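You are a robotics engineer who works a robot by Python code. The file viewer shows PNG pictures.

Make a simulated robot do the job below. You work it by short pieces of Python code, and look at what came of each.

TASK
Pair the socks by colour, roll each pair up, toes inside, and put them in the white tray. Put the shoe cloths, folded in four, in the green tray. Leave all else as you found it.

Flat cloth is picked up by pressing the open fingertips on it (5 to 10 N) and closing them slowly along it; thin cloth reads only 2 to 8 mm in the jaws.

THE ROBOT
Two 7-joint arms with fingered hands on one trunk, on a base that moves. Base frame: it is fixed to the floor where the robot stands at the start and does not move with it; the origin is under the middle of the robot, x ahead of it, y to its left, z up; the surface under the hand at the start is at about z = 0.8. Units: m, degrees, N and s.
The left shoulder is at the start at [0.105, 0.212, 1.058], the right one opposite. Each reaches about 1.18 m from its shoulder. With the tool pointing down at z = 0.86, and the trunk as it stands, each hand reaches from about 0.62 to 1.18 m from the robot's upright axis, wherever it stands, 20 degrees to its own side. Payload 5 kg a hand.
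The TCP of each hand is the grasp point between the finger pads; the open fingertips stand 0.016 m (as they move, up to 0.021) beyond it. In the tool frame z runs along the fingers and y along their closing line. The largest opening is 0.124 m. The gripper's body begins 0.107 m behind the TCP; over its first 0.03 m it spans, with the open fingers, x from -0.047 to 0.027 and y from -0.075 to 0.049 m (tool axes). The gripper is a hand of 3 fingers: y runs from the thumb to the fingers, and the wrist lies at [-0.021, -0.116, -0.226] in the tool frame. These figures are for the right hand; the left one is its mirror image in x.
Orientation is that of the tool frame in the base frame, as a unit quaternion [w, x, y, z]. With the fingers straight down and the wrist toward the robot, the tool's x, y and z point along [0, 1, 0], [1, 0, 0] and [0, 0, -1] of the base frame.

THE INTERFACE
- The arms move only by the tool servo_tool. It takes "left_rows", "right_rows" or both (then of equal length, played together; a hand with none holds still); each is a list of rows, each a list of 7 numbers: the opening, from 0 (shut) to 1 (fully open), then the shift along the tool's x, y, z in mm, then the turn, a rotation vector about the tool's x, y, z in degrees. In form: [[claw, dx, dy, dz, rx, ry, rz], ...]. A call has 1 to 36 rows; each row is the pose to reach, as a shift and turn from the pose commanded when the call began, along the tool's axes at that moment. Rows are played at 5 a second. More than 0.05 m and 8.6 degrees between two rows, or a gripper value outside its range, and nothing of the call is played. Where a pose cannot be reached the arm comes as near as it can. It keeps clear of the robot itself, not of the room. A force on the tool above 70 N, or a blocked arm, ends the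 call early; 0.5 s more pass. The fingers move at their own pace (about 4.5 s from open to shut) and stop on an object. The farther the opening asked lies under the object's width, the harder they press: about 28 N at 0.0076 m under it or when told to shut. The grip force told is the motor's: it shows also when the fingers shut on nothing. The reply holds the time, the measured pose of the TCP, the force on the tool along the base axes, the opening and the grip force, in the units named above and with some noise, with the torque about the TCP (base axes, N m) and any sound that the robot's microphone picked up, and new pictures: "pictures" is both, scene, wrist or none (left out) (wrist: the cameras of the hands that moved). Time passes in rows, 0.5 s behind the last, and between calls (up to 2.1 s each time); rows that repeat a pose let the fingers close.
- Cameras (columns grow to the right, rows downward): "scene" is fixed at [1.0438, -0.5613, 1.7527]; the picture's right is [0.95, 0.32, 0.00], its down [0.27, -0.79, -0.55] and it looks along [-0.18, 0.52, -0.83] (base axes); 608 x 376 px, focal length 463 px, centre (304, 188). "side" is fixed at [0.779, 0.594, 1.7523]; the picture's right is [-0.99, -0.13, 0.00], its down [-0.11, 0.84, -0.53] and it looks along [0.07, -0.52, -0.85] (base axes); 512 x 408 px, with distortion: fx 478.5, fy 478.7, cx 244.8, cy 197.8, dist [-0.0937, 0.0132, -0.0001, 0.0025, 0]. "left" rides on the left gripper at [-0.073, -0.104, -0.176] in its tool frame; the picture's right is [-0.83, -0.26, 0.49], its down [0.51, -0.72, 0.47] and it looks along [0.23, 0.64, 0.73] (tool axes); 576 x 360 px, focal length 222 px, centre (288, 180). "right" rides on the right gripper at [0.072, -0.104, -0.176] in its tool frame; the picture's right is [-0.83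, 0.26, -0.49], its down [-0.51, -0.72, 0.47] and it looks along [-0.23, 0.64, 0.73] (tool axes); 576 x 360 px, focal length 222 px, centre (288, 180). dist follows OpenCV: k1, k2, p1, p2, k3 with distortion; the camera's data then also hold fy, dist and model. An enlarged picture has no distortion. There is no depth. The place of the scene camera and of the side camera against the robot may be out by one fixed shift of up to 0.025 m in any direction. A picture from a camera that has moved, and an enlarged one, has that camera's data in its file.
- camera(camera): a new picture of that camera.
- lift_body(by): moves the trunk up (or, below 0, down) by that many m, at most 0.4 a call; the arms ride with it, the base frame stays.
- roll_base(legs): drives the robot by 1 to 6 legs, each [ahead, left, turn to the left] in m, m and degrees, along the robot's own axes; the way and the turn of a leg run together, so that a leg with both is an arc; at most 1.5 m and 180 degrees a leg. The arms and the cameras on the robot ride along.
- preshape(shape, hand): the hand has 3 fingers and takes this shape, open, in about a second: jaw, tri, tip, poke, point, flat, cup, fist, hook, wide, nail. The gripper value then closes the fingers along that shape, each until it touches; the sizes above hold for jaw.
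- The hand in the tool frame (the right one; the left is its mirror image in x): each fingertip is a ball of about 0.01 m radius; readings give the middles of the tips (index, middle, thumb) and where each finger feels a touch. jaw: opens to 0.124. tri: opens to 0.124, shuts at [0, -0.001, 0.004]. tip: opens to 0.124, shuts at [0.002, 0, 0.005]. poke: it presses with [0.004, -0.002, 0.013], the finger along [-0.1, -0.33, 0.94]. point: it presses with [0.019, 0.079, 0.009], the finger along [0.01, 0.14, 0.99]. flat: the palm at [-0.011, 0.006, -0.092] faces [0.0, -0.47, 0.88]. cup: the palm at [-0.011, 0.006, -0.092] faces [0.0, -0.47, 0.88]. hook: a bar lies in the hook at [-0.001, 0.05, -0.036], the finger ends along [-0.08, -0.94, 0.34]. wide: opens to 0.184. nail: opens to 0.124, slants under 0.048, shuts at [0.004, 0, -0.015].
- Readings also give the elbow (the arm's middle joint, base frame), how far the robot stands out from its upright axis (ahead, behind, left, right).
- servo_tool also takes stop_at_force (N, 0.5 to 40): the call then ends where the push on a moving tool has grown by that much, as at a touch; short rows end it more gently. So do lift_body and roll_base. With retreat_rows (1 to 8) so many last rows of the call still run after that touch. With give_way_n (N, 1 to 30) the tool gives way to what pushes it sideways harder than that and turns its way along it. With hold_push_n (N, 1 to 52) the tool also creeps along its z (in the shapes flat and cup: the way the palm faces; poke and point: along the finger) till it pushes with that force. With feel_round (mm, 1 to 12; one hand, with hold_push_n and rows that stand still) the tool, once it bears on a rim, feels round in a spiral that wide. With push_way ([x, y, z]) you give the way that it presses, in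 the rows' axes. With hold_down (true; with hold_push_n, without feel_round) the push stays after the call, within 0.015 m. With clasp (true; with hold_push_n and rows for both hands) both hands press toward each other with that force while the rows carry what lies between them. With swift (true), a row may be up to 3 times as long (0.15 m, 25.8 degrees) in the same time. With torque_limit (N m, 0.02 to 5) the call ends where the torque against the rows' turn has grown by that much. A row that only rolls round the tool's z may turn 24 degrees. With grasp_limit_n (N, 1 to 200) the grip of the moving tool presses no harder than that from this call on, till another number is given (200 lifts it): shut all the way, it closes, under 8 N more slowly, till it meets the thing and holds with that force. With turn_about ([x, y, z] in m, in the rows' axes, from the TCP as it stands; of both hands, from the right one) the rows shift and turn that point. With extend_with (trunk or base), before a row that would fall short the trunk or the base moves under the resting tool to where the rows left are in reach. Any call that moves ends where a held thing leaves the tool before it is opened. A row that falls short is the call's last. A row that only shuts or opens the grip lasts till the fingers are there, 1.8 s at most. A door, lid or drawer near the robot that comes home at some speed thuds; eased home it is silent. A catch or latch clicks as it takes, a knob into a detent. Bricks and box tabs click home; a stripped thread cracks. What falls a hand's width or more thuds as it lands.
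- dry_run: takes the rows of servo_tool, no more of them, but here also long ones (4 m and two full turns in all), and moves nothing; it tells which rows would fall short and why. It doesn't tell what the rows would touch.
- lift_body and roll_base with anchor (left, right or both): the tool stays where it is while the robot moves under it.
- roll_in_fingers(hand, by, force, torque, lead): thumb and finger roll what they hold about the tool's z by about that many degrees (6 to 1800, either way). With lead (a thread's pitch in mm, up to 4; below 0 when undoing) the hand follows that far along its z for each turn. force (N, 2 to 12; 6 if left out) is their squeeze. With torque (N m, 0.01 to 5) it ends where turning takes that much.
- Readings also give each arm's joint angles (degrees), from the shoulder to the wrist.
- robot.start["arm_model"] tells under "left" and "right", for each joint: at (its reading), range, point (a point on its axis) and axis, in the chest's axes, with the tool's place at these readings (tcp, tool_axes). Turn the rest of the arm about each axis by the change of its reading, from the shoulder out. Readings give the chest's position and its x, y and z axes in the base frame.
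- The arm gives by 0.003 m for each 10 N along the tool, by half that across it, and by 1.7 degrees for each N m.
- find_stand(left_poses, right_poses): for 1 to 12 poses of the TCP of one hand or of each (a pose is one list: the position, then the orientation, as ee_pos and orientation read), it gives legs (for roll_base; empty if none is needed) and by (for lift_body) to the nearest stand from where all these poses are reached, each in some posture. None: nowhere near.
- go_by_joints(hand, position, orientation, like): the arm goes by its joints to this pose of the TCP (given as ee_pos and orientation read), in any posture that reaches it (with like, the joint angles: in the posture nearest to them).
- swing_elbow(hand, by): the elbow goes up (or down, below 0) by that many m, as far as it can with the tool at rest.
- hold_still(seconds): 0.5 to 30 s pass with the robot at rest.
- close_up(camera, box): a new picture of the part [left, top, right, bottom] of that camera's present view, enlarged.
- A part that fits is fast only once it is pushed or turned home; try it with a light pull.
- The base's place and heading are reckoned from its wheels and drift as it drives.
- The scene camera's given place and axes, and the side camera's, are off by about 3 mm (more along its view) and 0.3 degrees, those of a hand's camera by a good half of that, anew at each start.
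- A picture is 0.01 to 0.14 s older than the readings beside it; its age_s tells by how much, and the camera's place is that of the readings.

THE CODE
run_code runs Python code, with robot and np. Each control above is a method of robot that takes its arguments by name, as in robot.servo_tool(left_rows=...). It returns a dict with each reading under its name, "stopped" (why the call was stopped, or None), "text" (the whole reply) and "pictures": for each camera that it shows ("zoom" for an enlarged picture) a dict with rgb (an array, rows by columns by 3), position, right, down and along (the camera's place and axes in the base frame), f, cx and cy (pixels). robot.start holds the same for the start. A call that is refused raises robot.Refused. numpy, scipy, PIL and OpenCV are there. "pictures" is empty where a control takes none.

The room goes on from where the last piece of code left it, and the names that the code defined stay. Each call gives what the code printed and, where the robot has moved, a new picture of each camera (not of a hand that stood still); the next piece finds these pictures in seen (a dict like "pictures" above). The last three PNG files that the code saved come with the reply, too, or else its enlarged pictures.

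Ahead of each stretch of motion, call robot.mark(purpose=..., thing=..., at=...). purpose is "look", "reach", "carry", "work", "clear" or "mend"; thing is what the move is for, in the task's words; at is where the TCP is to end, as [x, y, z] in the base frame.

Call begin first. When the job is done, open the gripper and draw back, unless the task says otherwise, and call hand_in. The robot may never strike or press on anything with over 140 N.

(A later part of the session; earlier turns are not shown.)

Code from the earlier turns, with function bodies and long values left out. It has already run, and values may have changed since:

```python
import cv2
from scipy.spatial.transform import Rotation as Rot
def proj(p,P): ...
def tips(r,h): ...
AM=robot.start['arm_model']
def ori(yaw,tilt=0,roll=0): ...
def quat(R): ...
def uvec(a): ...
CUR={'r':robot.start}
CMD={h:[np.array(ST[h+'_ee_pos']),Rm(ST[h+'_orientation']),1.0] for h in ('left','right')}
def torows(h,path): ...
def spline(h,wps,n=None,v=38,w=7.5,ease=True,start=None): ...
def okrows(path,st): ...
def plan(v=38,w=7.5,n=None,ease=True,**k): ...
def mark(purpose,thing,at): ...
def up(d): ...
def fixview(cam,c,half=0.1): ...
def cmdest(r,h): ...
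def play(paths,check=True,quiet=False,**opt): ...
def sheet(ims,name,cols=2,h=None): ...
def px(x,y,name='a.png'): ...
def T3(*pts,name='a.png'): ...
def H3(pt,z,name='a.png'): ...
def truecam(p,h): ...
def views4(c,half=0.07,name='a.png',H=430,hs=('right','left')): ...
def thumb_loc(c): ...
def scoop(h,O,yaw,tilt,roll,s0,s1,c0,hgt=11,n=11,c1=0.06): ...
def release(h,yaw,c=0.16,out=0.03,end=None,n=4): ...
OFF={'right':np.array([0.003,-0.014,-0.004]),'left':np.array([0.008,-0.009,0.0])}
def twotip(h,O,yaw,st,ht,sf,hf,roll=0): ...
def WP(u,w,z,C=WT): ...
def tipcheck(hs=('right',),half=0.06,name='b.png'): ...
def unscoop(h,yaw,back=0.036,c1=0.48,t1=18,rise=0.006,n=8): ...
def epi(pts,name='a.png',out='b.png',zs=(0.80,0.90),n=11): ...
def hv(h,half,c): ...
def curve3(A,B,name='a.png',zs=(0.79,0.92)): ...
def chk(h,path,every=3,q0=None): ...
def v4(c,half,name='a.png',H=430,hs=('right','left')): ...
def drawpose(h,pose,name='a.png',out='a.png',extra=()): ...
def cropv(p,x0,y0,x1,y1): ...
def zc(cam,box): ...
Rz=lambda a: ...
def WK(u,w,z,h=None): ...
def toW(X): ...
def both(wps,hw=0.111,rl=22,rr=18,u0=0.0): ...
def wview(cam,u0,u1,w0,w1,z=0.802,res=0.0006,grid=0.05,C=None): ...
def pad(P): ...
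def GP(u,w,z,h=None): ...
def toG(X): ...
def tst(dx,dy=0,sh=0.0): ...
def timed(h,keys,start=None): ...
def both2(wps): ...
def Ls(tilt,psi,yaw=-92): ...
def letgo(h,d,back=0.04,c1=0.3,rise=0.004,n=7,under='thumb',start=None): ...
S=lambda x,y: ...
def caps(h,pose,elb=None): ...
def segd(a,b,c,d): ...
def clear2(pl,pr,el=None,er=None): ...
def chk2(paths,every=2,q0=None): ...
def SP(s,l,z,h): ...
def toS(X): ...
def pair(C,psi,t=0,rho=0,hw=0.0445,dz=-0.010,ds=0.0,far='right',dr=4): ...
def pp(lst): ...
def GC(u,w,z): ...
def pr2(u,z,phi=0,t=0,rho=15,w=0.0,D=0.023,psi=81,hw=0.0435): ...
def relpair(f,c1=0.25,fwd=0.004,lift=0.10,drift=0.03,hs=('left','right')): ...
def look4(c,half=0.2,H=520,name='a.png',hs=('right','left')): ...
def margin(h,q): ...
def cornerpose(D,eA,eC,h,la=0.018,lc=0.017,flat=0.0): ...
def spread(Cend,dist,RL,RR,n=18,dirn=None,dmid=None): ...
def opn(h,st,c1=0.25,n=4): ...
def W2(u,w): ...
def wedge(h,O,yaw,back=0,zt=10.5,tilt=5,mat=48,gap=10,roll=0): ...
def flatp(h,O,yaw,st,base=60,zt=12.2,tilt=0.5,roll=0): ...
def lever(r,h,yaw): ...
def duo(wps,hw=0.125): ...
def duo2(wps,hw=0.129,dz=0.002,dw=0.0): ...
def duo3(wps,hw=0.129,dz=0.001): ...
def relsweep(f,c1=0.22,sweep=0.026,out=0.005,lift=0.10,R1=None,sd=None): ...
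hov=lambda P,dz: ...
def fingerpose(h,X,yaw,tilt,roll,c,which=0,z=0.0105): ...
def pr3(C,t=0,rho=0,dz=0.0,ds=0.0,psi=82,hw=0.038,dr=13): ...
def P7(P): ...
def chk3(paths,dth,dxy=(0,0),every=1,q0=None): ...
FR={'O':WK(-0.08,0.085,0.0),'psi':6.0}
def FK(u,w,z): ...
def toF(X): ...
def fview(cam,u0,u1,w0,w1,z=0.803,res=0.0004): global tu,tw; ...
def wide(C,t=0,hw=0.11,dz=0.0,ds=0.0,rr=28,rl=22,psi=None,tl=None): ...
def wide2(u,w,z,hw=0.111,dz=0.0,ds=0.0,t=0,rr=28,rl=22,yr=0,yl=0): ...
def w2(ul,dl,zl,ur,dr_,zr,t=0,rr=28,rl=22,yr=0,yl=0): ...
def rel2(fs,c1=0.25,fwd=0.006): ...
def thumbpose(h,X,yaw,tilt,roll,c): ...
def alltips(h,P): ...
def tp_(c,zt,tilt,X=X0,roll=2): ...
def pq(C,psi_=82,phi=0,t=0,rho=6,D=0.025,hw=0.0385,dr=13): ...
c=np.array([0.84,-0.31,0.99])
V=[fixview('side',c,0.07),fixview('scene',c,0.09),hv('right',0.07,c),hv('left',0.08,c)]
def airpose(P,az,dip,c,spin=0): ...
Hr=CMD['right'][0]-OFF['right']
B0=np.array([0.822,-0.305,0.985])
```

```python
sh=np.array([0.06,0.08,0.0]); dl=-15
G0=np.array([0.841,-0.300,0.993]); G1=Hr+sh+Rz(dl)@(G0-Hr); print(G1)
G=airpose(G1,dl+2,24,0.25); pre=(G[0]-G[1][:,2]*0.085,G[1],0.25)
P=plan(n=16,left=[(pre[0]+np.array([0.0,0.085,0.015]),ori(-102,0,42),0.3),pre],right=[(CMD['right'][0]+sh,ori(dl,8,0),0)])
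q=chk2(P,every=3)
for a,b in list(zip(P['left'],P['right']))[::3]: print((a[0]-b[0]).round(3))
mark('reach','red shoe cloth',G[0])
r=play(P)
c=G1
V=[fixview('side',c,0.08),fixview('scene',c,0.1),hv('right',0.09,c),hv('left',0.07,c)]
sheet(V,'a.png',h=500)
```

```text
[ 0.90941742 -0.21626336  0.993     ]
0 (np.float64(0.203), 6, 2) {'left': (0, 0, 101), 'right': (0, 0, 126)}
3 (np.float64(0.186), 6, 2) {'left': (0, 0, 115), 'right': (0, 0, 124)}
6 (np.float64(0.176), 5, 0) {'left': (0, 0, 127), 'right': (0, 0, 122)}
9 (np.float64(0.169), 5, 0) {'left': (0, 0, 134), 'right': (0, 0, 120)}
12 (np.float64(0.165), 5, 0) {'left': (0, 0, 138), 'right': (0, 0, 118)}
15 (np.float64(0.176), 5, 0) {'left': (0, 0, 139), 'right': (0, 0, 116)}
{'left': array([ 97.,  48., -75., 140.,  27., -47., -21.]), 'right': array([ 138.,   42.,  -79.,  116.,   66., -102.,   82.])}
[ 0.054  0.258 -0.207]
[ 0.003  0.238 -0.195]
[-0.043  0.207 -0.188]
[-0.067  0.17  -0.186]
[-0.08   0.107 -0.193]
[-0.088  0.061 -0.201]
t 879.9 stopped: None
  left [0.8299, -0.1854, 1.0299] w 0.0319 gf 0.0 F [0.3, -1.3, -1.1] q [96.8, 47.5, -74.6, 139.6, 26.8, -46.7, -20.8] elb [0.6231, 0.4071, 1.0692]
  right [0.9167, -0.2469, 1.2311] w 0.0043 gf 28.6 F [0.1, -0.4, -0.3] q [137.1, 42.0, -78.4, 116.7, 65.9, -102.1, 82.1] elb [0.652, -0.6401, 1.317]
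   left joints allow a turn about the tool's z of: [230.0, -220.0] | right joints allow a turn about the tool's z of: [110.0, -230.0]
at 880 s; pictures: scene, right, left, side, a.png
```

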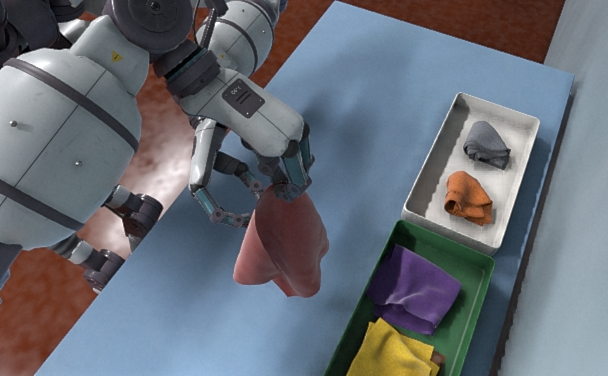

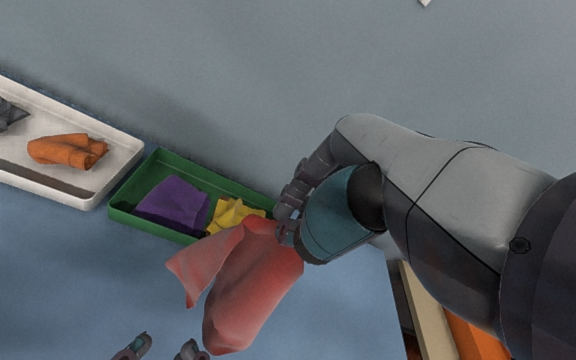

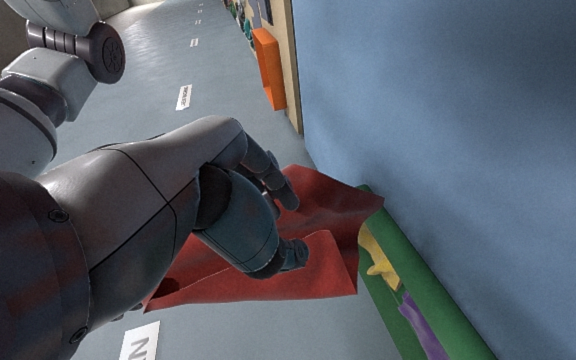

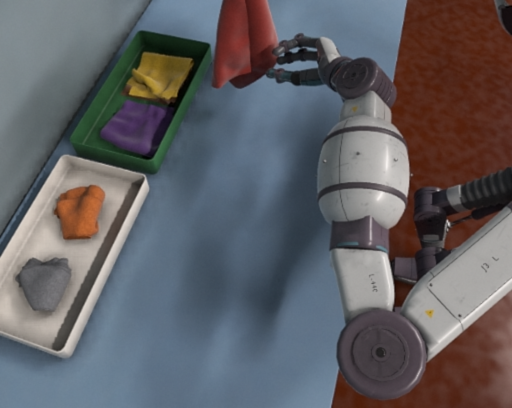

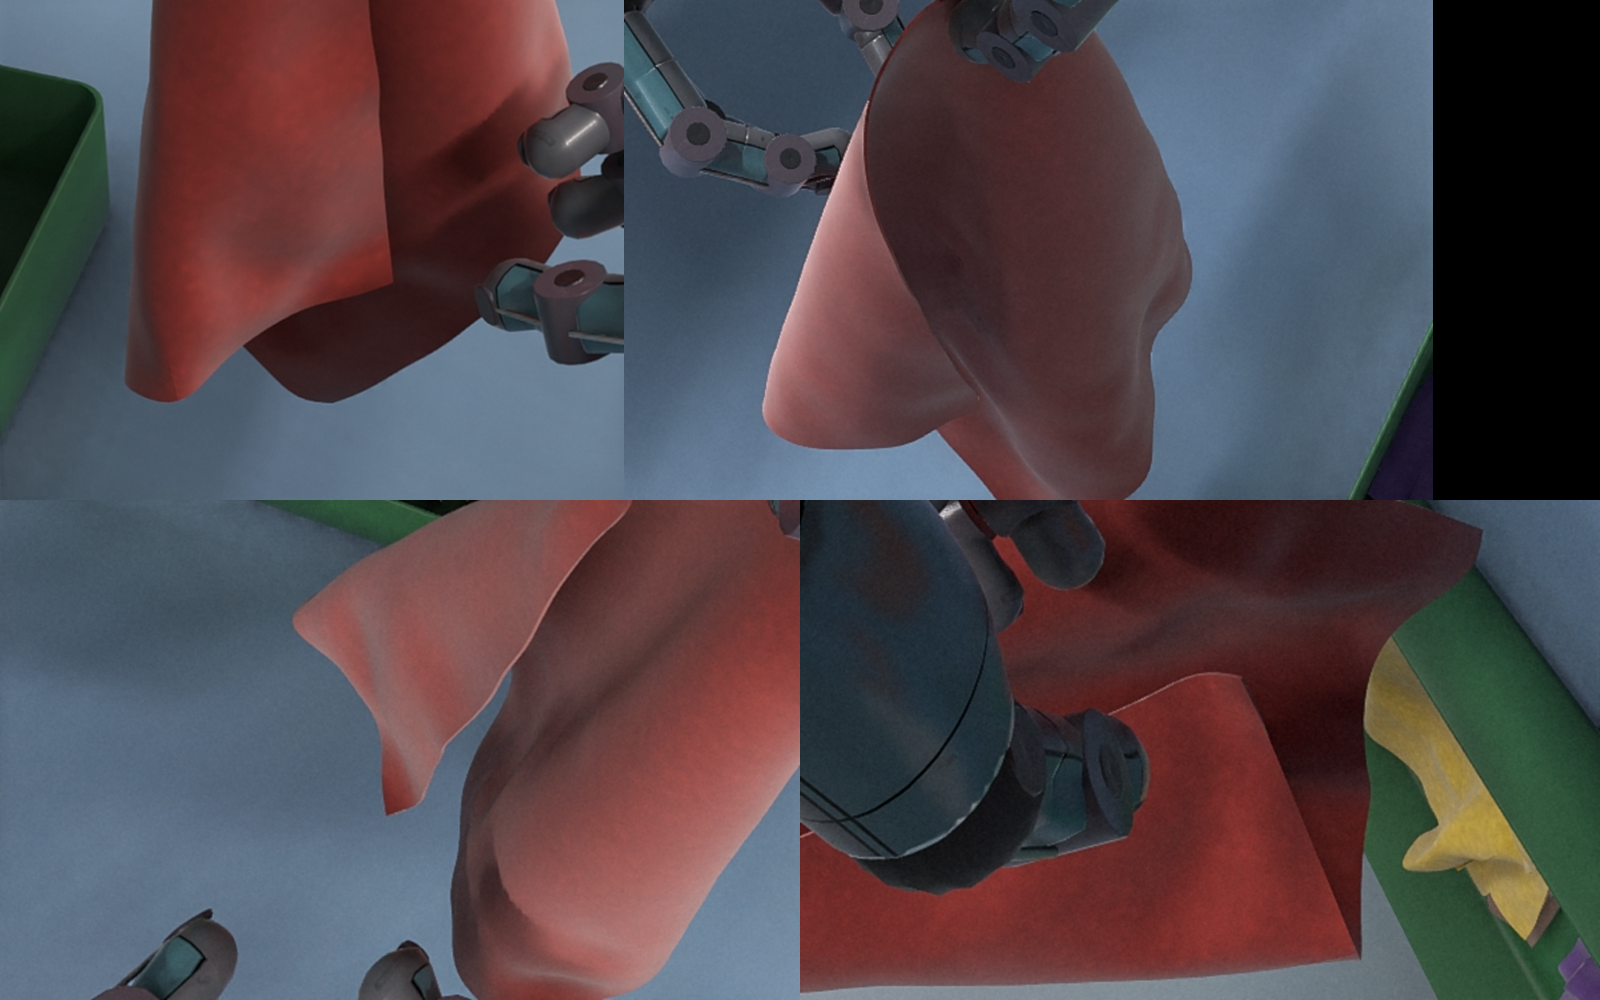

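```python
c=G1-np.array([0.03,0,0])
V=[fixview('side',c,0.07),hv('right',0.09,c),hv('left',0.06,G1)]
tp=tips(CUR['r'],'left')-OFF['left']
for p in V:
    im=p['rgb'].copy()
    for t in tp:
        u,v,z=proj(p,t); cv2.circle(im,(int(u),int(v)),int(0.01*p['f']/z),(0,255,0),1)
    Gt=[G[0]-OFF['left']+G[1]@np.array(l) for l in [(-0.008,0.026,0.005),(0.016,0.026,0.005),(0,-0.026,0.004)]]
    for t in Gt:
        u,v,z=proj(p,t); cv2.circle(im,(int(u),int(v)),int(0.01*p['f']/z),(255,255,0),1)
    p['rgb']=im
sheet(V,'a.png',h=560); print(tp)
```

```text
[[ 0.82854752 -0.22371326  1.01601285]
 [ 0.83820735 -0.22619712  1.0383916 ]
 [ 0.84267142 -0.17352557  1.02509312]]
at 880 s; pictures: a.png
```

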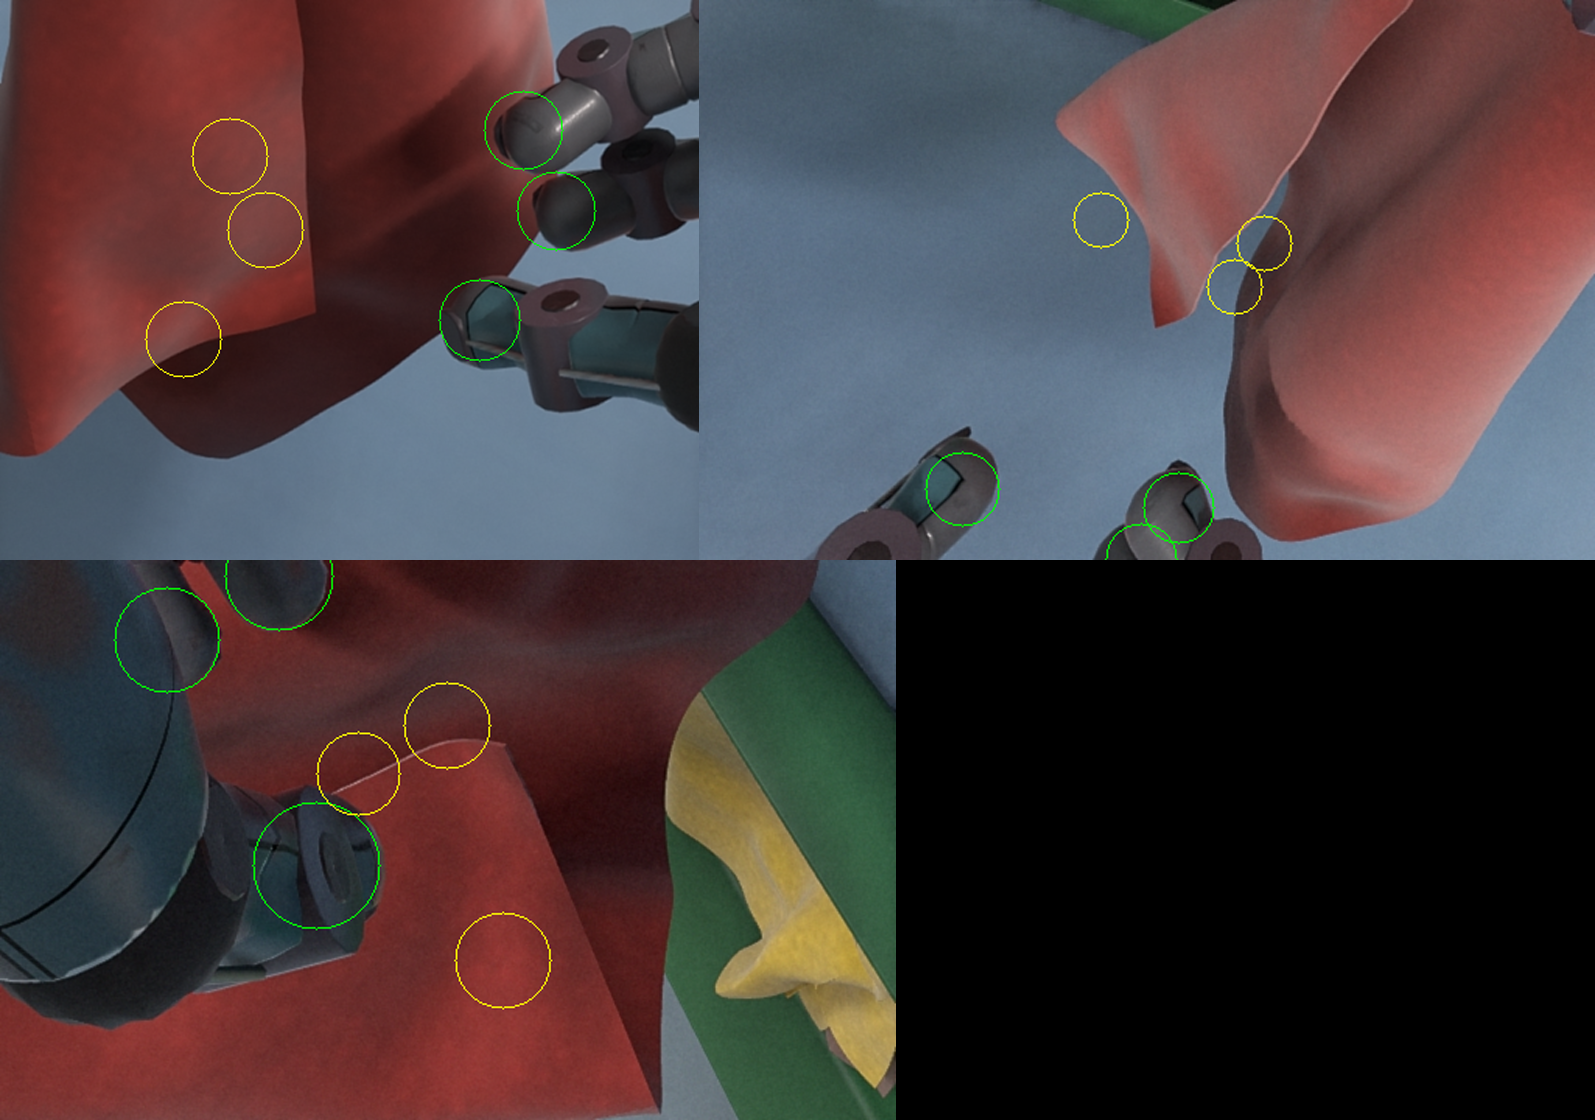

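```python
toT=lambda X,P=G:np.round(1000*P[1].T@(np.array(X)+OFF['left']-P[0]),1)
X,e=T3((315,313),(1155,326),(505,746)); print('B',X,e,toT(X))
E=curve3([(312,270),(308,220),(304,150),(302,90),(297,10)],[(1155,326),(1187,316),(1200,290),(1218,250),(1255,210),(1290,165),(1325,115),(1360,60),(1410,3)],zs=(0.93,1.2)); print([toT(x).tolist() for x in E])
E=curve3([(280,320),(225,333),(170,355),(120,388)],[(1155,326),(1150,280),(1148,232),(1125,195),(1090,155),(1062,135),(1057,120)],zs=(0.88,1.05)); print([toT(x).tolist() for x in E])
print('belly',[toT(H3(pt,z)) for pt,z in [((1226,430),0.97),((1240,320),0.96)]])
```

```text
B [ 0.8901 -0.2198  0.9778] [0.0014 0.0019 0.0006] [-21.2   7.8 -10.3]
(312, 270) [([0.889, -0.218, 0.994], 0.2)]
(308, 220) [([0.891, -0.224, 1.005], 0.6)]
(304, 150) [([0.892, -0.221, 1.03], 0.4)]
(302, 90) [([0.893, -0.218, 1.052], 0.4)]
(297, 10) [([0.894, -0.215, 1.078], 0.8)]
[[-6.8, 6.3, -17.8], [4.5, 11.7, -19.3], [27.9, 8.3, -29.6], [47.3, 5.0, -38.7], [71.3, 2.3, -48.8]]
(280, 320) [([0.898, -0.217, 0.976], 0.7)]
(225, 333) [([0.911, -0.213, 0.974], 0.8)]
(170, 355) [([0.925, -0.209, 0.969], 0.3)]
(120, 388) [([0.937, -0.198, 0.966], 0.4)]
[[-19.7, 3.8, -3.6], [-16.5, -3.7, 8.5], [-16.4, -11.0, 22.2], [-15.5, -23.9, 31.6]]
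belly [array([-35.6,  44.3, -23.4]), array([-30.9,  36.6,  11.7])]
at 880 s; pictures: none, as the robot has not moved
```

```python
Rg=G[1]; Ga=(G[0]+Rg@np.array([0.002,0.005,0.0]),Rg,0.25)
rows=spline('left',[(pre[0]+Rg@np.array([0.001,0.004,0.035]),Rg,0.25),Ga],n=8)
for k in np.arange(1,8)/7: rows.append((Ga[0]-Rg[:,1]*0.004*k,Rg,float(0.25*(1-k))))
rows+=[rows[-1]]*2
chk2({'left':rows},every=4)
mark('reach','red shoe cloth',rows[-1][0])
r=play({'left':rows})
c=G1
V=[fixview('side',c,0.06),hv('right',0.08,c),hv('left',0.06,G1)]
sheet(V,'a.png',h=520)
```

```text
0 (np.float64(0.175), 5, 0) {'left': (0, 0, 139), 'right': (0, 0, 116)}
4 (np.float64(0.164), 6, 0) {'left': (0, 0, 131), 'right': (0, 0, 116)}
8 (np.float64(0.158), 6, 0) {'left': (0, 0, 127), 'right': (0, 0, 116)}
12 (np.float64(0.159), 6, 0) {'left': (0, 0, 127), 'right': (0, 0, 116)}
16 (np.float64(0.159), 6, 0) {'left': (0, 0, 127), 'right': (0, 0, 116)}
{'left': array([ 97.,  44., -77., 128.,  28., -39., -25.]), 'right': array([ 137.,   42.,  -78.,  117.,   66., -102.,   82.])}
t 884.8 stopped: None
  left [0.9057, -0.2052, 0.9976] w 0.004 gf 27.9 F [0.2, -1.2, -0.8] q [96.4, 43.5, -76.3, 128.0, 28.0, -39.6, -25.4] elb [0.6419, 0.3811, 1.0571]
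   left_mean force: [0.3, -1.51, -0.88] | right_mean force: [-0.1, -0.39, -0.63] | left joints allow a turn about the tool's z of: [230.0, -230.0]
at 885 s; pictures: scene, left, side, a.png
```

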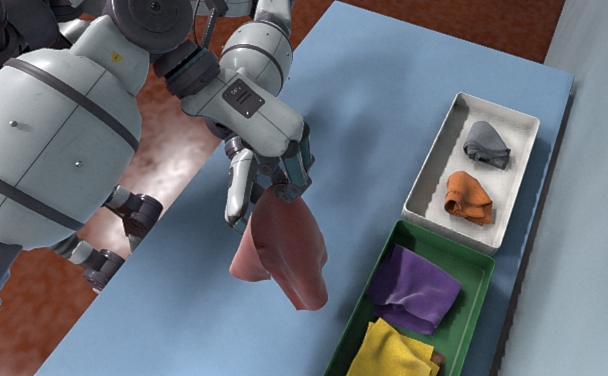

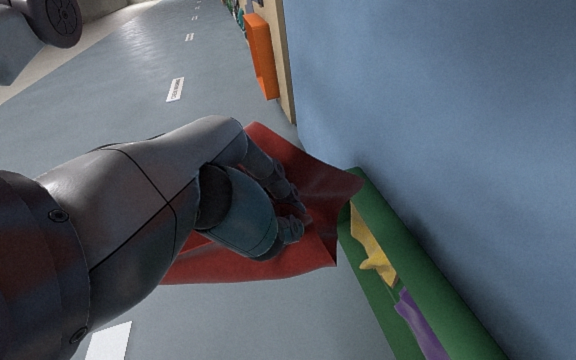

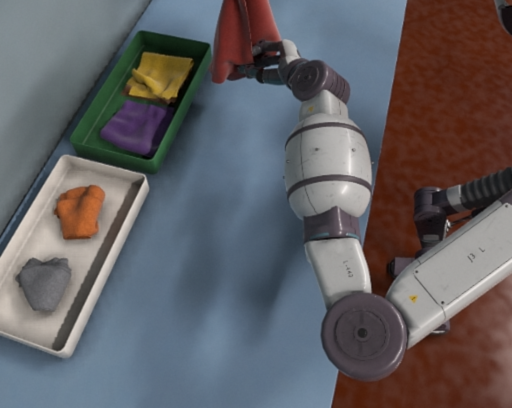

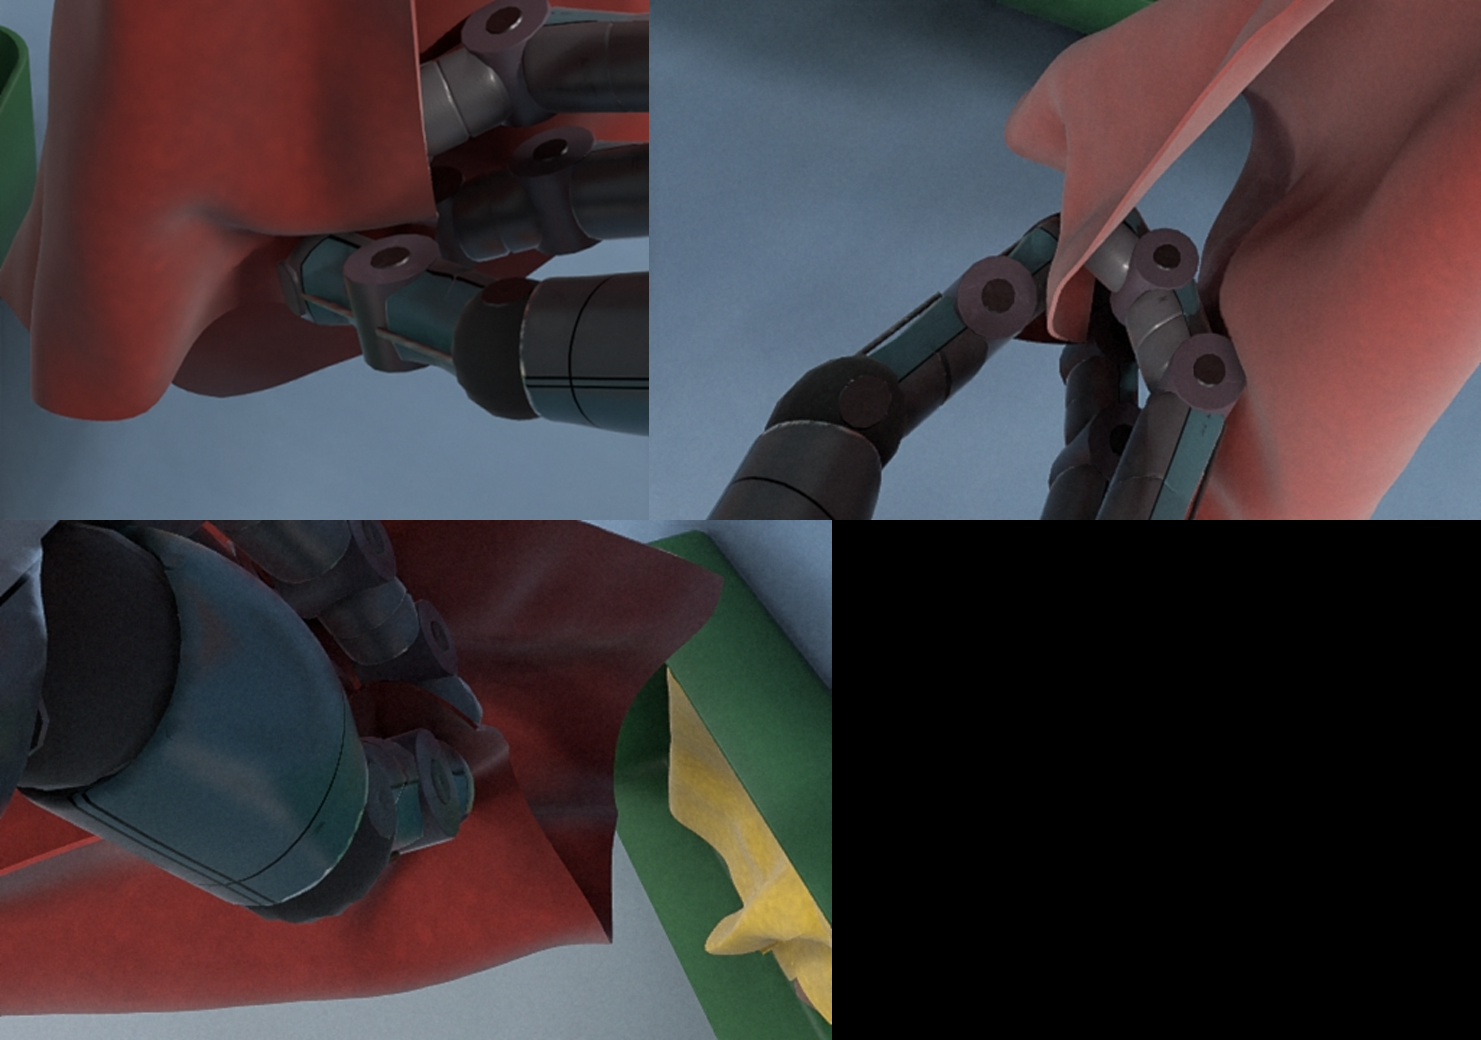

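```python
FRy=dict(FR); FR['O']=np.array([0.935,-0.16,0.0]); FR['psi']=0.0
print(np.linalg.norm((CMD['left'][0]-OFF['left'])-(CMD['right'][0]-OFF['right'])))
P=spread(FK(0,-0.005,1.125),0.236,ori(-180,0,-10),ori(0,0,25),n=21,dirn=np.array([0,1.0,0]))
print(okrows(P['left'],CMD['left']),okrows(P['right'],CMD['right'])); q=chk2(P,every=2)
print(robot.dry_run(**{h+'_rows':torows(h,p) for h,p in P.items()})['text'].split('\n')[0])
for a in P['left'][::4]: print((a[0]-OFF['left']).round(3),a[1][:,2].round(2),a[1][:,0].round(2))
```

```text
0.24175636496274502
True True
0 (np.float64(0.158), 6, 0) {'left': (0, 0, 127), 'right': (0, 0, 116)}
2 (np.float64(0.153), 6, 0) {'left': (0, 0, 125), 'right': (0, 0, 116)}
4 (np.float64(0.15), 6, 0) {'left': (0, 0, 121), 'right': (0, 0, 117)}
6 (np.float64(0.15), 6, 0) {'left': (0, 0, 115), 'right': (0, 0, 117)}
8 (np.float64(0.153), 6, 0) {'left': (0, 0, 109), 'right': (0, 0, 117)}
10 (np.float64(0.158), 6, 0) {'left': (0, 0, 102), 'right': (0, 0, 118)}
12 (np.float64(0.165), 6, 0) {'left': (0, 0, 95), 'right': (0, 0, 118)}
14 (np.float64(0.169), 6, 2) {'left': (0, 0, 88), 'right': (0, 0, 118)}
16 (np.float64(0.173), 6, 2) {'left': (0, 0, 82), 'right': (0, 0, 118)}
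18 (np.float64(0.168), 7, 3) {'left': (0, 0, 76), 'right': (0, 0, 118)}
20 (np.float64(0.164), 7, 3) {'left': (0, 0, 74), 'right': (0, 0, 118)}
{'left': array([ 149.,   19., -121.,   74.,  143., -112., -129.]), 'right': array([119.,  59., -72., 118.,  75., -67.,  70.])}
every row is in reach
[ 0.91  -0.216  0.995] [ 0.88 -0.21 -0.42] [ 0.4  -0.11  0.91]
[ 0.913 -0.169  1.006] [ 0.74 -0.28 -0.61] [ 0.49 -0.39  0.78]
[ 0.917 -0.122  1.03 ] [ 0.54 -0.27 -0.8 ] [ 0.49 -0.67  0.55]
[ 0.922 -0.083  1.061] [ 0.32 -0.16 -0.93] [ 0.38 -0.88  0.28]
[ 0.927 -0.055  1.098] [ 0.11  0.02 -0.99] [ 0.18 -0.98  0.  ]
[ 0.93  -0.042  1.125] [-0.    0.17 -0.98] [ 0.   -0.98 -0.17]
at 888 s; pictures: scene, side
```

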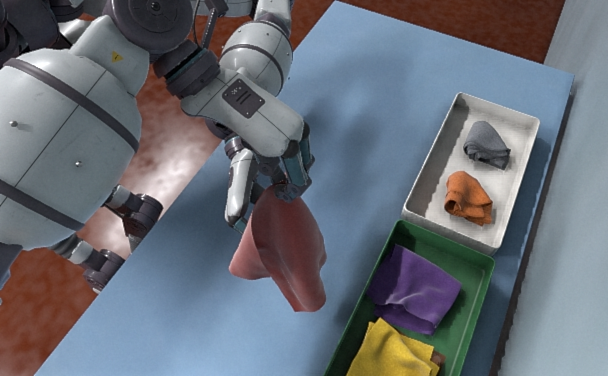

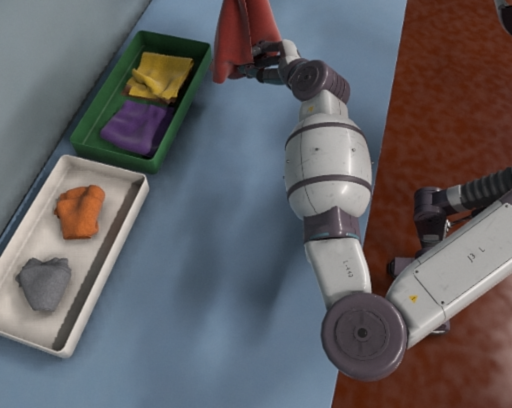

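```python
FR['psi']=2.0; psi=2.0
P=spread(FK(0,-0.005,1.115),0.236,ori(psi-180,0,-8),ori(psi,0,25),n=21,dirn=uvec(psi+90))
for h in P: P[h]=[(p+up(0.02*np.sin(np.pi*(i+1)/21)**2),R,c) for i,(p,R,c) in enumerate(P[h])]
q=chk2(P,every=10)
mark('carry','red shoe cloth',FK(0,-0.005,1.115))
r=play(P)
V=look4(FK(0,-0.005,0.96),0.26,H=520)
```

```text
0 (np.float64(0.158), 6, 0) {'left': (0, 0, 127), 'right': (0, 0, 116)}
10 (np.float64(0.161), 6, 0) {'left': (0, 0, 103), 'right': (0, 0, 116)}
20 (np.float64(0.17), 7, 3) {'left': (0, 0, 75), 'right': (0, 0, 117)}
{'left': array([ 145.,   22., -114.,   75.,  141., -112., -125.]), 'right': array([117.,  59., -72., 117.,  76., -65.,  67.])}
t 892.3 stopped: None
  left [0.9223, -0.0288, 1.1186] w 0.0 gf 27.4 F [-0.4, -1.2, -0.3] q [140.5, 23.5, -106.1, 75.4, 136.1, -115.3, -120.6] elb [0.726, 0.2349, 1.346]
  right [0.9331, -0.275, 1.1118] w 0.0043 gf 27.8 F [-0.2, -0.3, 0.2] q [118.1, 59.2, -73.3, 117.2, 76.0, -64.7, 66.6] elb [0.565, -0.739, 1.1991]
   left joints allow a turn about the tool's z of: [40.0, -300.0] | right joints allow a turn about the tool's z of: [150.0, -210.0]
at 893 s; pictures: scene, right, left, side, a.png
```

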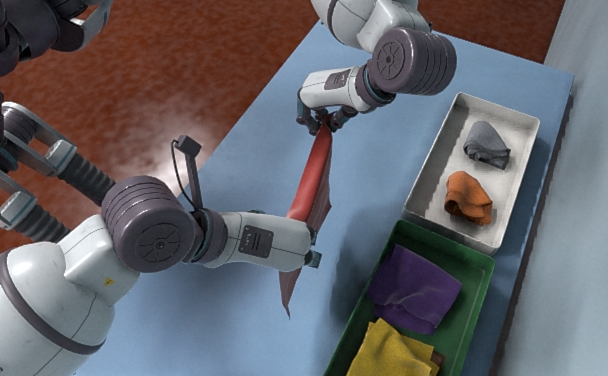

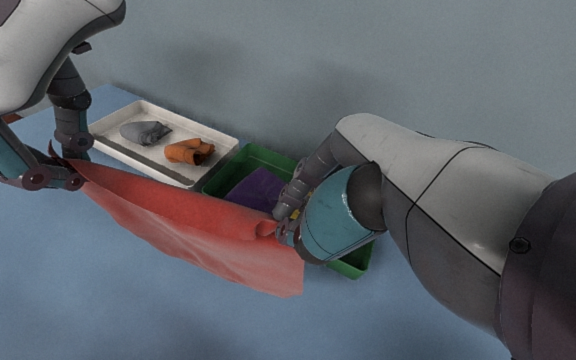

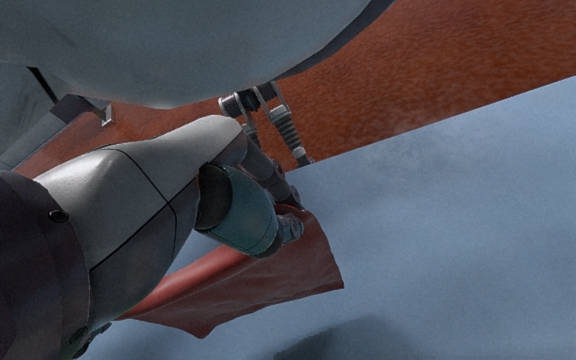

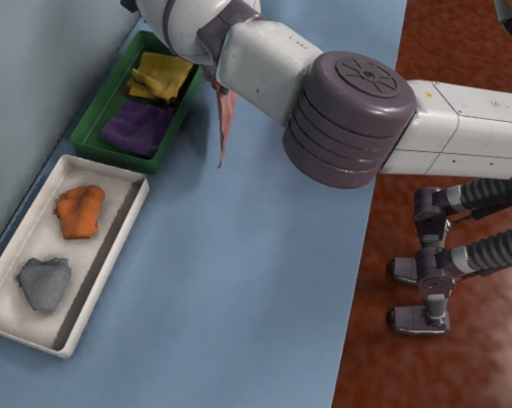

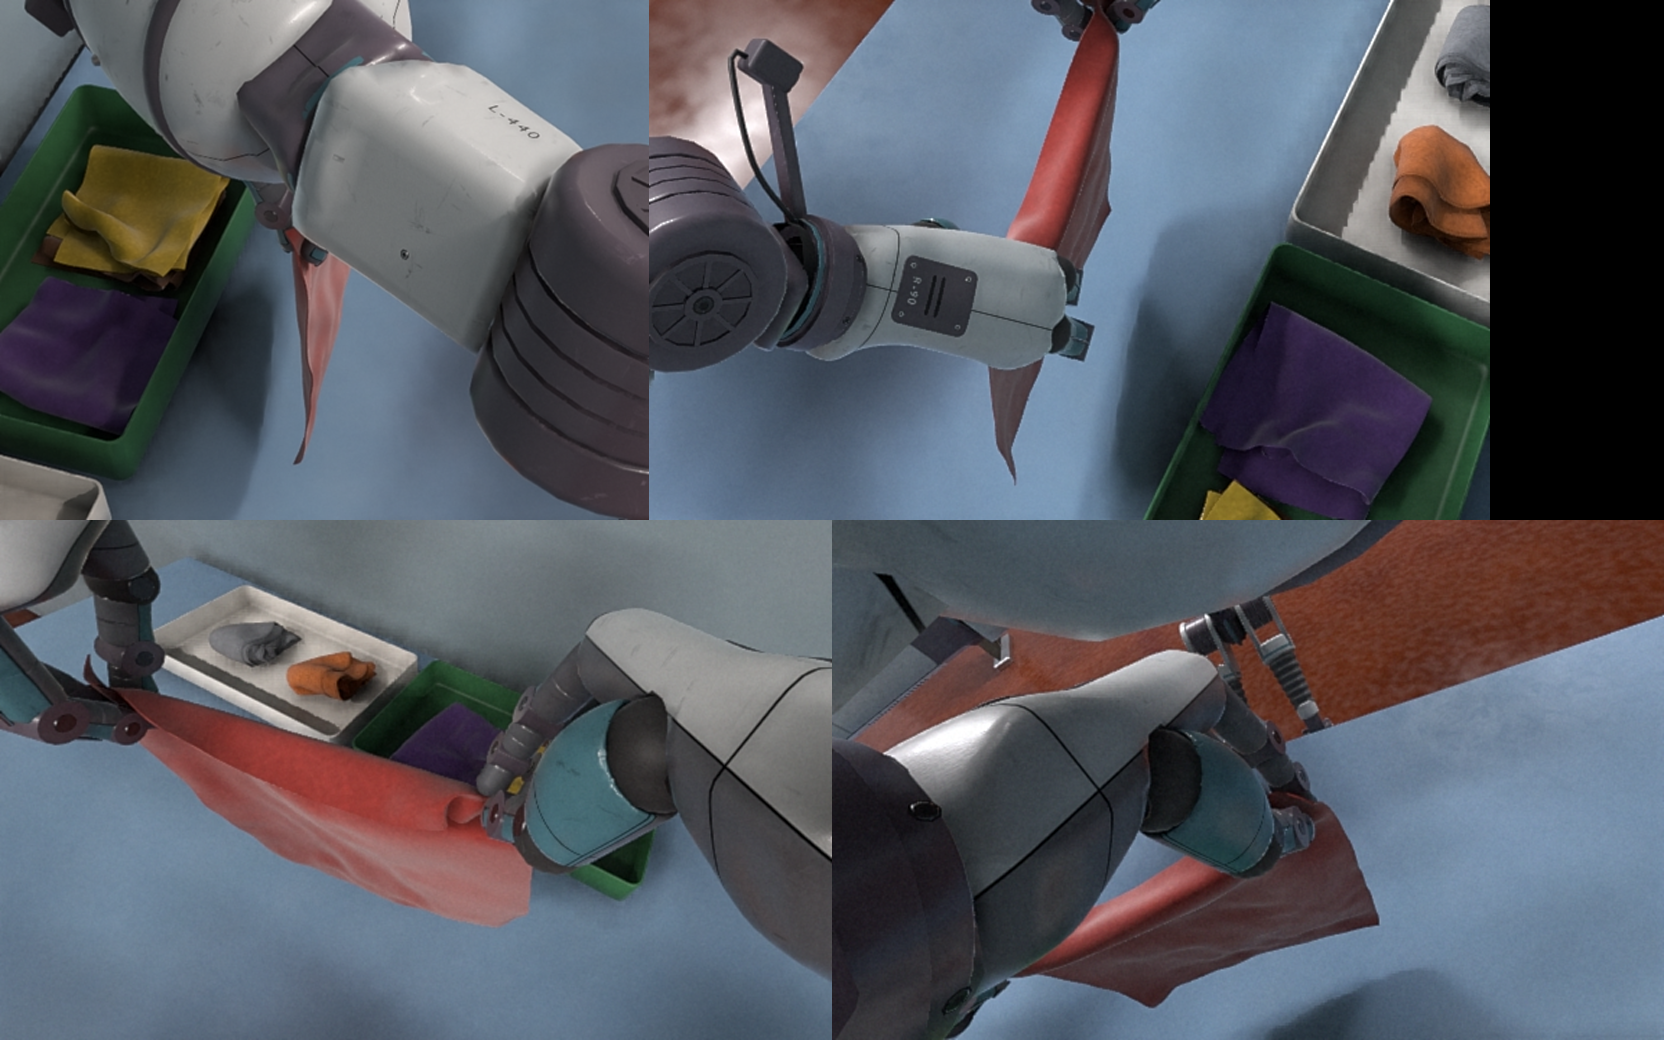

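```python
cr=CMD['right'][0]-OFF['right']; cl=CMD['left'][0]-OFF['left']
V=[hv('right',0.04,cr+np.array([0,0.025,-0.01])),hv('right',0.17,FK(0,0,0.98)),hv('right',0.04,cl),fixview('scene',FK(0.02,0,1.08),0.085)]
sheet(V,'b.png',h=540)
print('BL',T3((294,463),(1379,924))); print('BR',T3((1015,485),(528,915)),T3((1015,485),(500,926)))
print(toF(cl),toF(cr))
```

```text
BL (array([ 0.9408, -0.039 ,  0.8468]), array([0.0018, 0.0018]))
BR (array([ 0.9454, -0.323 ,  0.8967]), array([0.0049, 0.0049])) (array([ 0.9392, -0.3032,  0.839 ]), array([0.0082, 0.0082]))
[118.4  -4.6 315.6] [-117.9   -4.   314.8]
at 893 s; pictures: b.png
```

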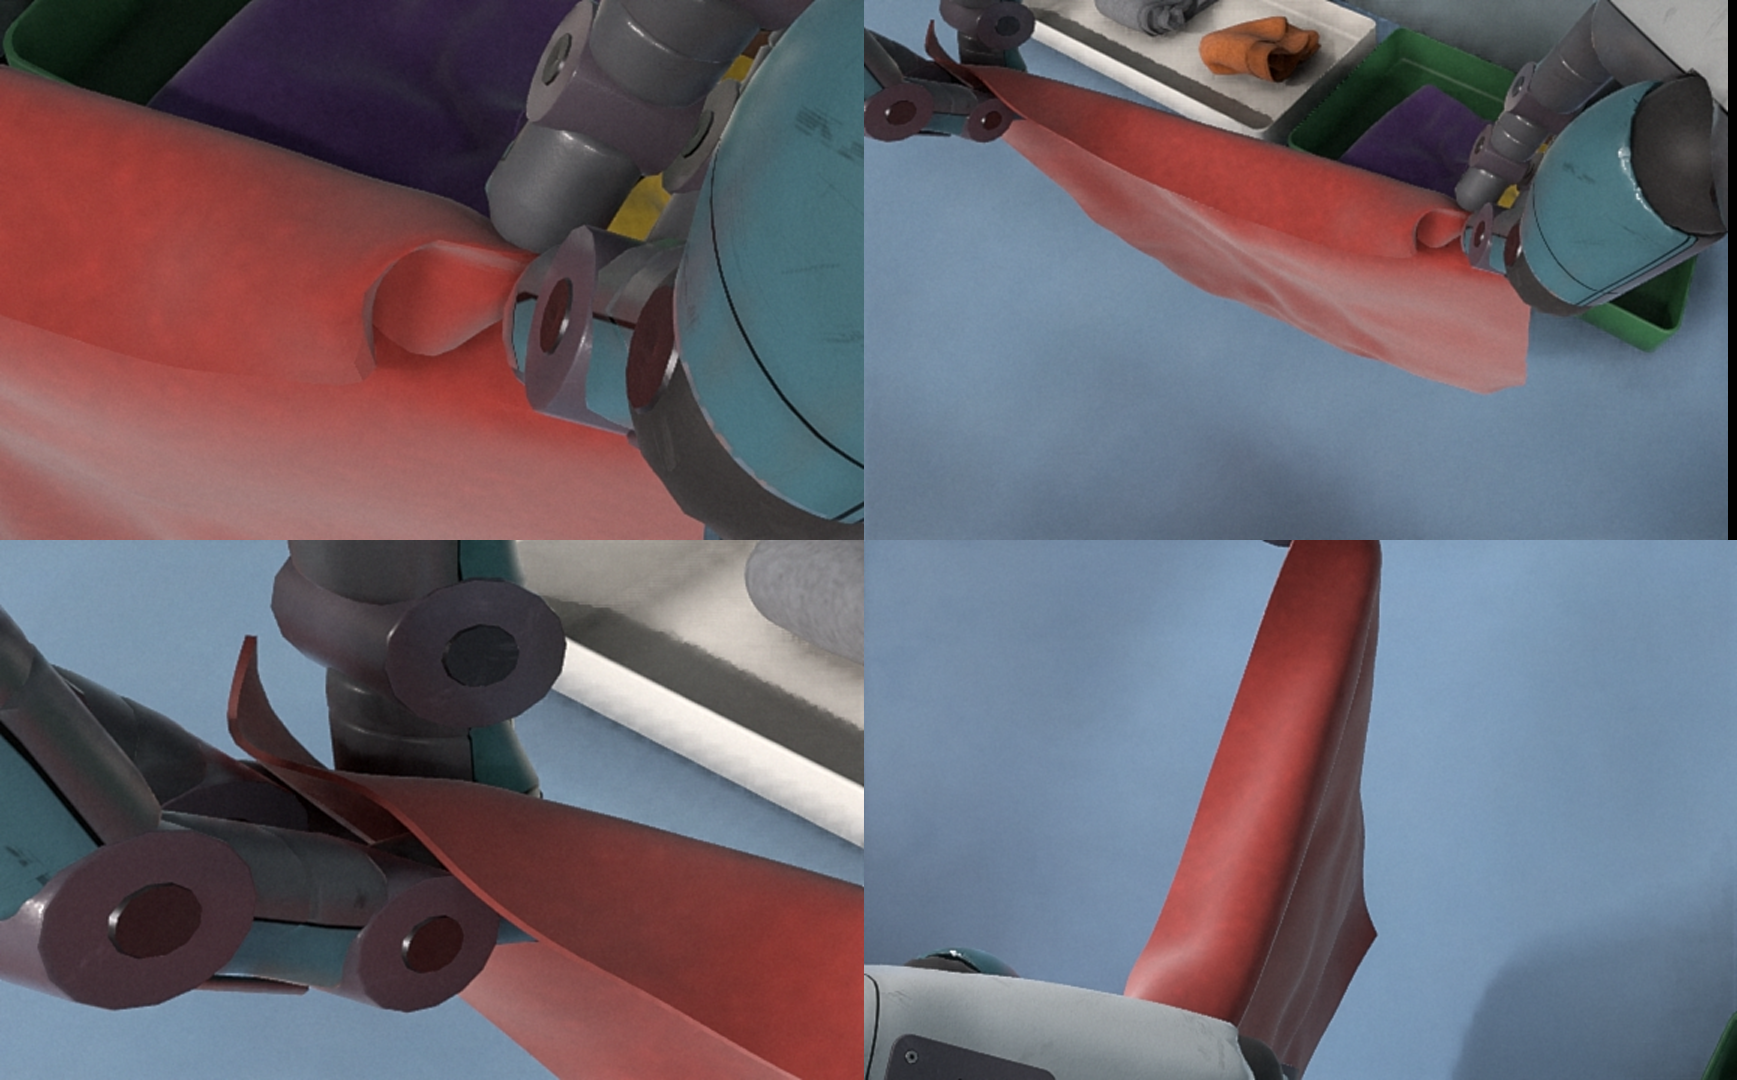

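```python
def w3(ul,dl,zl,ur,dr_,zr,tl=0,tr=0,rr=22,rl=-5,yr=0,yl=0):
    psi=FR['psi']
    return dict(right=(FK(ur,-dr_,0.8+zr)+OFF['right'],ori(psi+yr,tr,rr),0),left=(FK(ul,-dl,0.8+zl)+OFF['left'],ori(psi-180+yl,-tl,rl),0))
A0=w3(0.117,-0.012,0.290,-0.110,-0.012,0.240,tl=2,rl=-4,rr=20)
lay=[w3(0.117,-0.006,0.268,-0.110,-0.006,0.218,tl=2,rl=-4,rr=20),w3(0.117,0.030,0.235,-0.110,0.028,0.186,rl=-3,rr=20),w3(0.117,0.10,0.18,-0.110,0.093,0.133,tl=-2,tr=-3,rl=-3,rr=18),w3(0.117,0.178,0.128,-0.110,0.168,0.082,tl=-3,tr=-3,rl=-2,rr=16)]
for tl in (0,8,15):
    fold=[w3(0.117,0.140,0.112,-0.110,0.158,0.076,tl=tl/3,tr=-4,rl=-2,rr=14),w3(0.117,0.098,0.085,-0.109,0.128,0.06,tl=tl*2/3,tr=-8,rl=0,rr=12,yl=4),w3(0.117,0.062,0.052,-0.109,0.10,0.04,tl=tl,tr=-10,rl=2,rr=8,yl=6),w3(0.117,0.032,0.026,-0.109,0.082,0.025,tl=tl,tr=-10,rl=3,rr=5,yl=8)]
    print(tl); P=plan(v=40,w=8,n=24,**pp([A0]+lay+fold)); q=chk2(P,every=6); print(robot.dry_run(**{h+'_rows':torows(h,p) for h,p in P.items()})['text'].split('\n')[0][:250])
```

```text
0
0 (np.float64(0.172), 7, 3) {'left': (0, 0, 74), 'right': (0, 0, 117)}
6 (np.float64(0.155), 7, 8) {'left': (0, 0, 86), 'right': (0, 0, 118)}
12 (np.float64(0.138), 7, 8) {'left': (0, 0, 106), 'right': (0, 0, 130)}
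18 (np.float64(0.172), 5, 3) {'left': (0, 0, 95), 'right': (0, 0, 134)}
23 (np.float64(0.155), 6, 8) {'left': (0, 0, 83), 'right': (0, 0, 122)}
{'left': array([ 126.,   29., -117.,   83.,  132.,  -85., -128.]), 'right': array([104.,  54., -89., 122.,  51., -71.,  74.])}
every row is in reach
8
0 (np.float64(0.172), 7, 3) {'left': (0, 0, 74), 'right': (0, 0, 117)}
6 (np.float64(0.155), 7, 8) {'left': (0, 0, 86), 'right': (0, 0, 118)}
12 (np.float64(0.138), 7, 8) {'left': (0, 0, 106), 'right': (0, 0, 130)}
18 (np.float64(0.169), 6, 8) {'left': (0, 0, 99), 'right': (0, 0, 134)}
23 (np.float64(0.146), 6, 8) {'left': (0, 0, 90), 'right': (0, 0, 122)}
{'left': array([ 128.,   31., -118.,   90.,  126.,  -78., -124.]), 'right': array([104.,  54., -89., 122.,  51., -71.,  74.])}
every row is in reach
15
0 (np.float64(0.172), 7, 3) {'left': (0, 0, 74), 'right': (0, 0, 117)}
6 (np.float64(0.155), 7, 8) {'left': (0, 0, 86), 'right': (0, 0, 118)}
12 (np.float64(0.138), 7, 8) {'left': (0, 0, 106), 'right': (0, 0, 130)}
18 (np.float64(0.163), 6, 8) {'left': (0, 0, 103), 'right': (0, 0, 134)}
23 (np.float64(0.139), 6, 8) {'left': (0, 0, 95), 'right': (0, 0, 122)}
{'left': array([ 130.,   32., -119.,   95.,  120.,  -72., -119.]), 'right': array([104.,  54., -89., 122.,  51., -71.,  74.])}
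every row is in reach
at 893 s; pictures: scene, side
```

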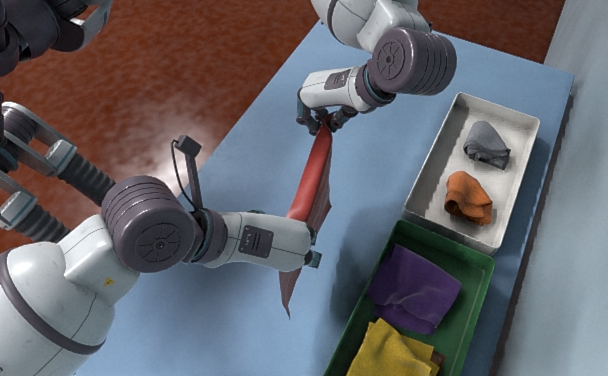

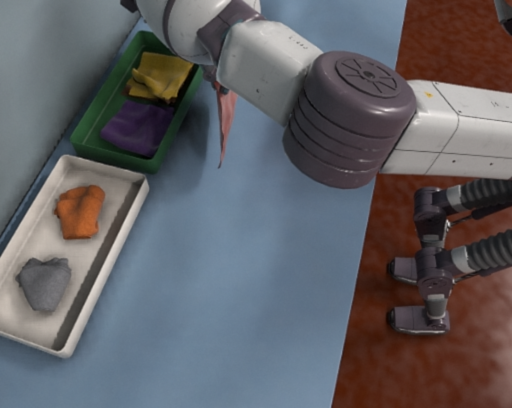

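```python
P=plan(n=8,**pp([A0]))
mark('work','red shoe cloth',FK(0,0.012,1.065))
r=play(P)
V=look4(FK(0,0.0,0.92),0.22,H=520)
```

```text
t 895.1 stopped: None
  left [0.9387, -0.0297, 1.0924] w 0.0 gf 27.8 F [-0.2, -0.4, 0.1] q [138.3, 24.3, -105.6, 74.7, 133.9, -111.9, -124.1] elb [0.7292, 0.2419, 1.3311]
  right [0.9486, -0.2669, 1.0376] w 0.0043 gf 28.3 F [-0.2, 0.0, 0.1] q [113.4, 56.5, -76.4, 116.8, 66.6, -64.4, 67.9] elb [0.5828, -0.7252, 1.1728]
   left joints allow a turn about the tool's z of: [50.0, -300.0] | right joints allow a turn about the tool's z of: [120.0, -220.0]
at 896 s; pictures: scene, right, left, side, a.png
```

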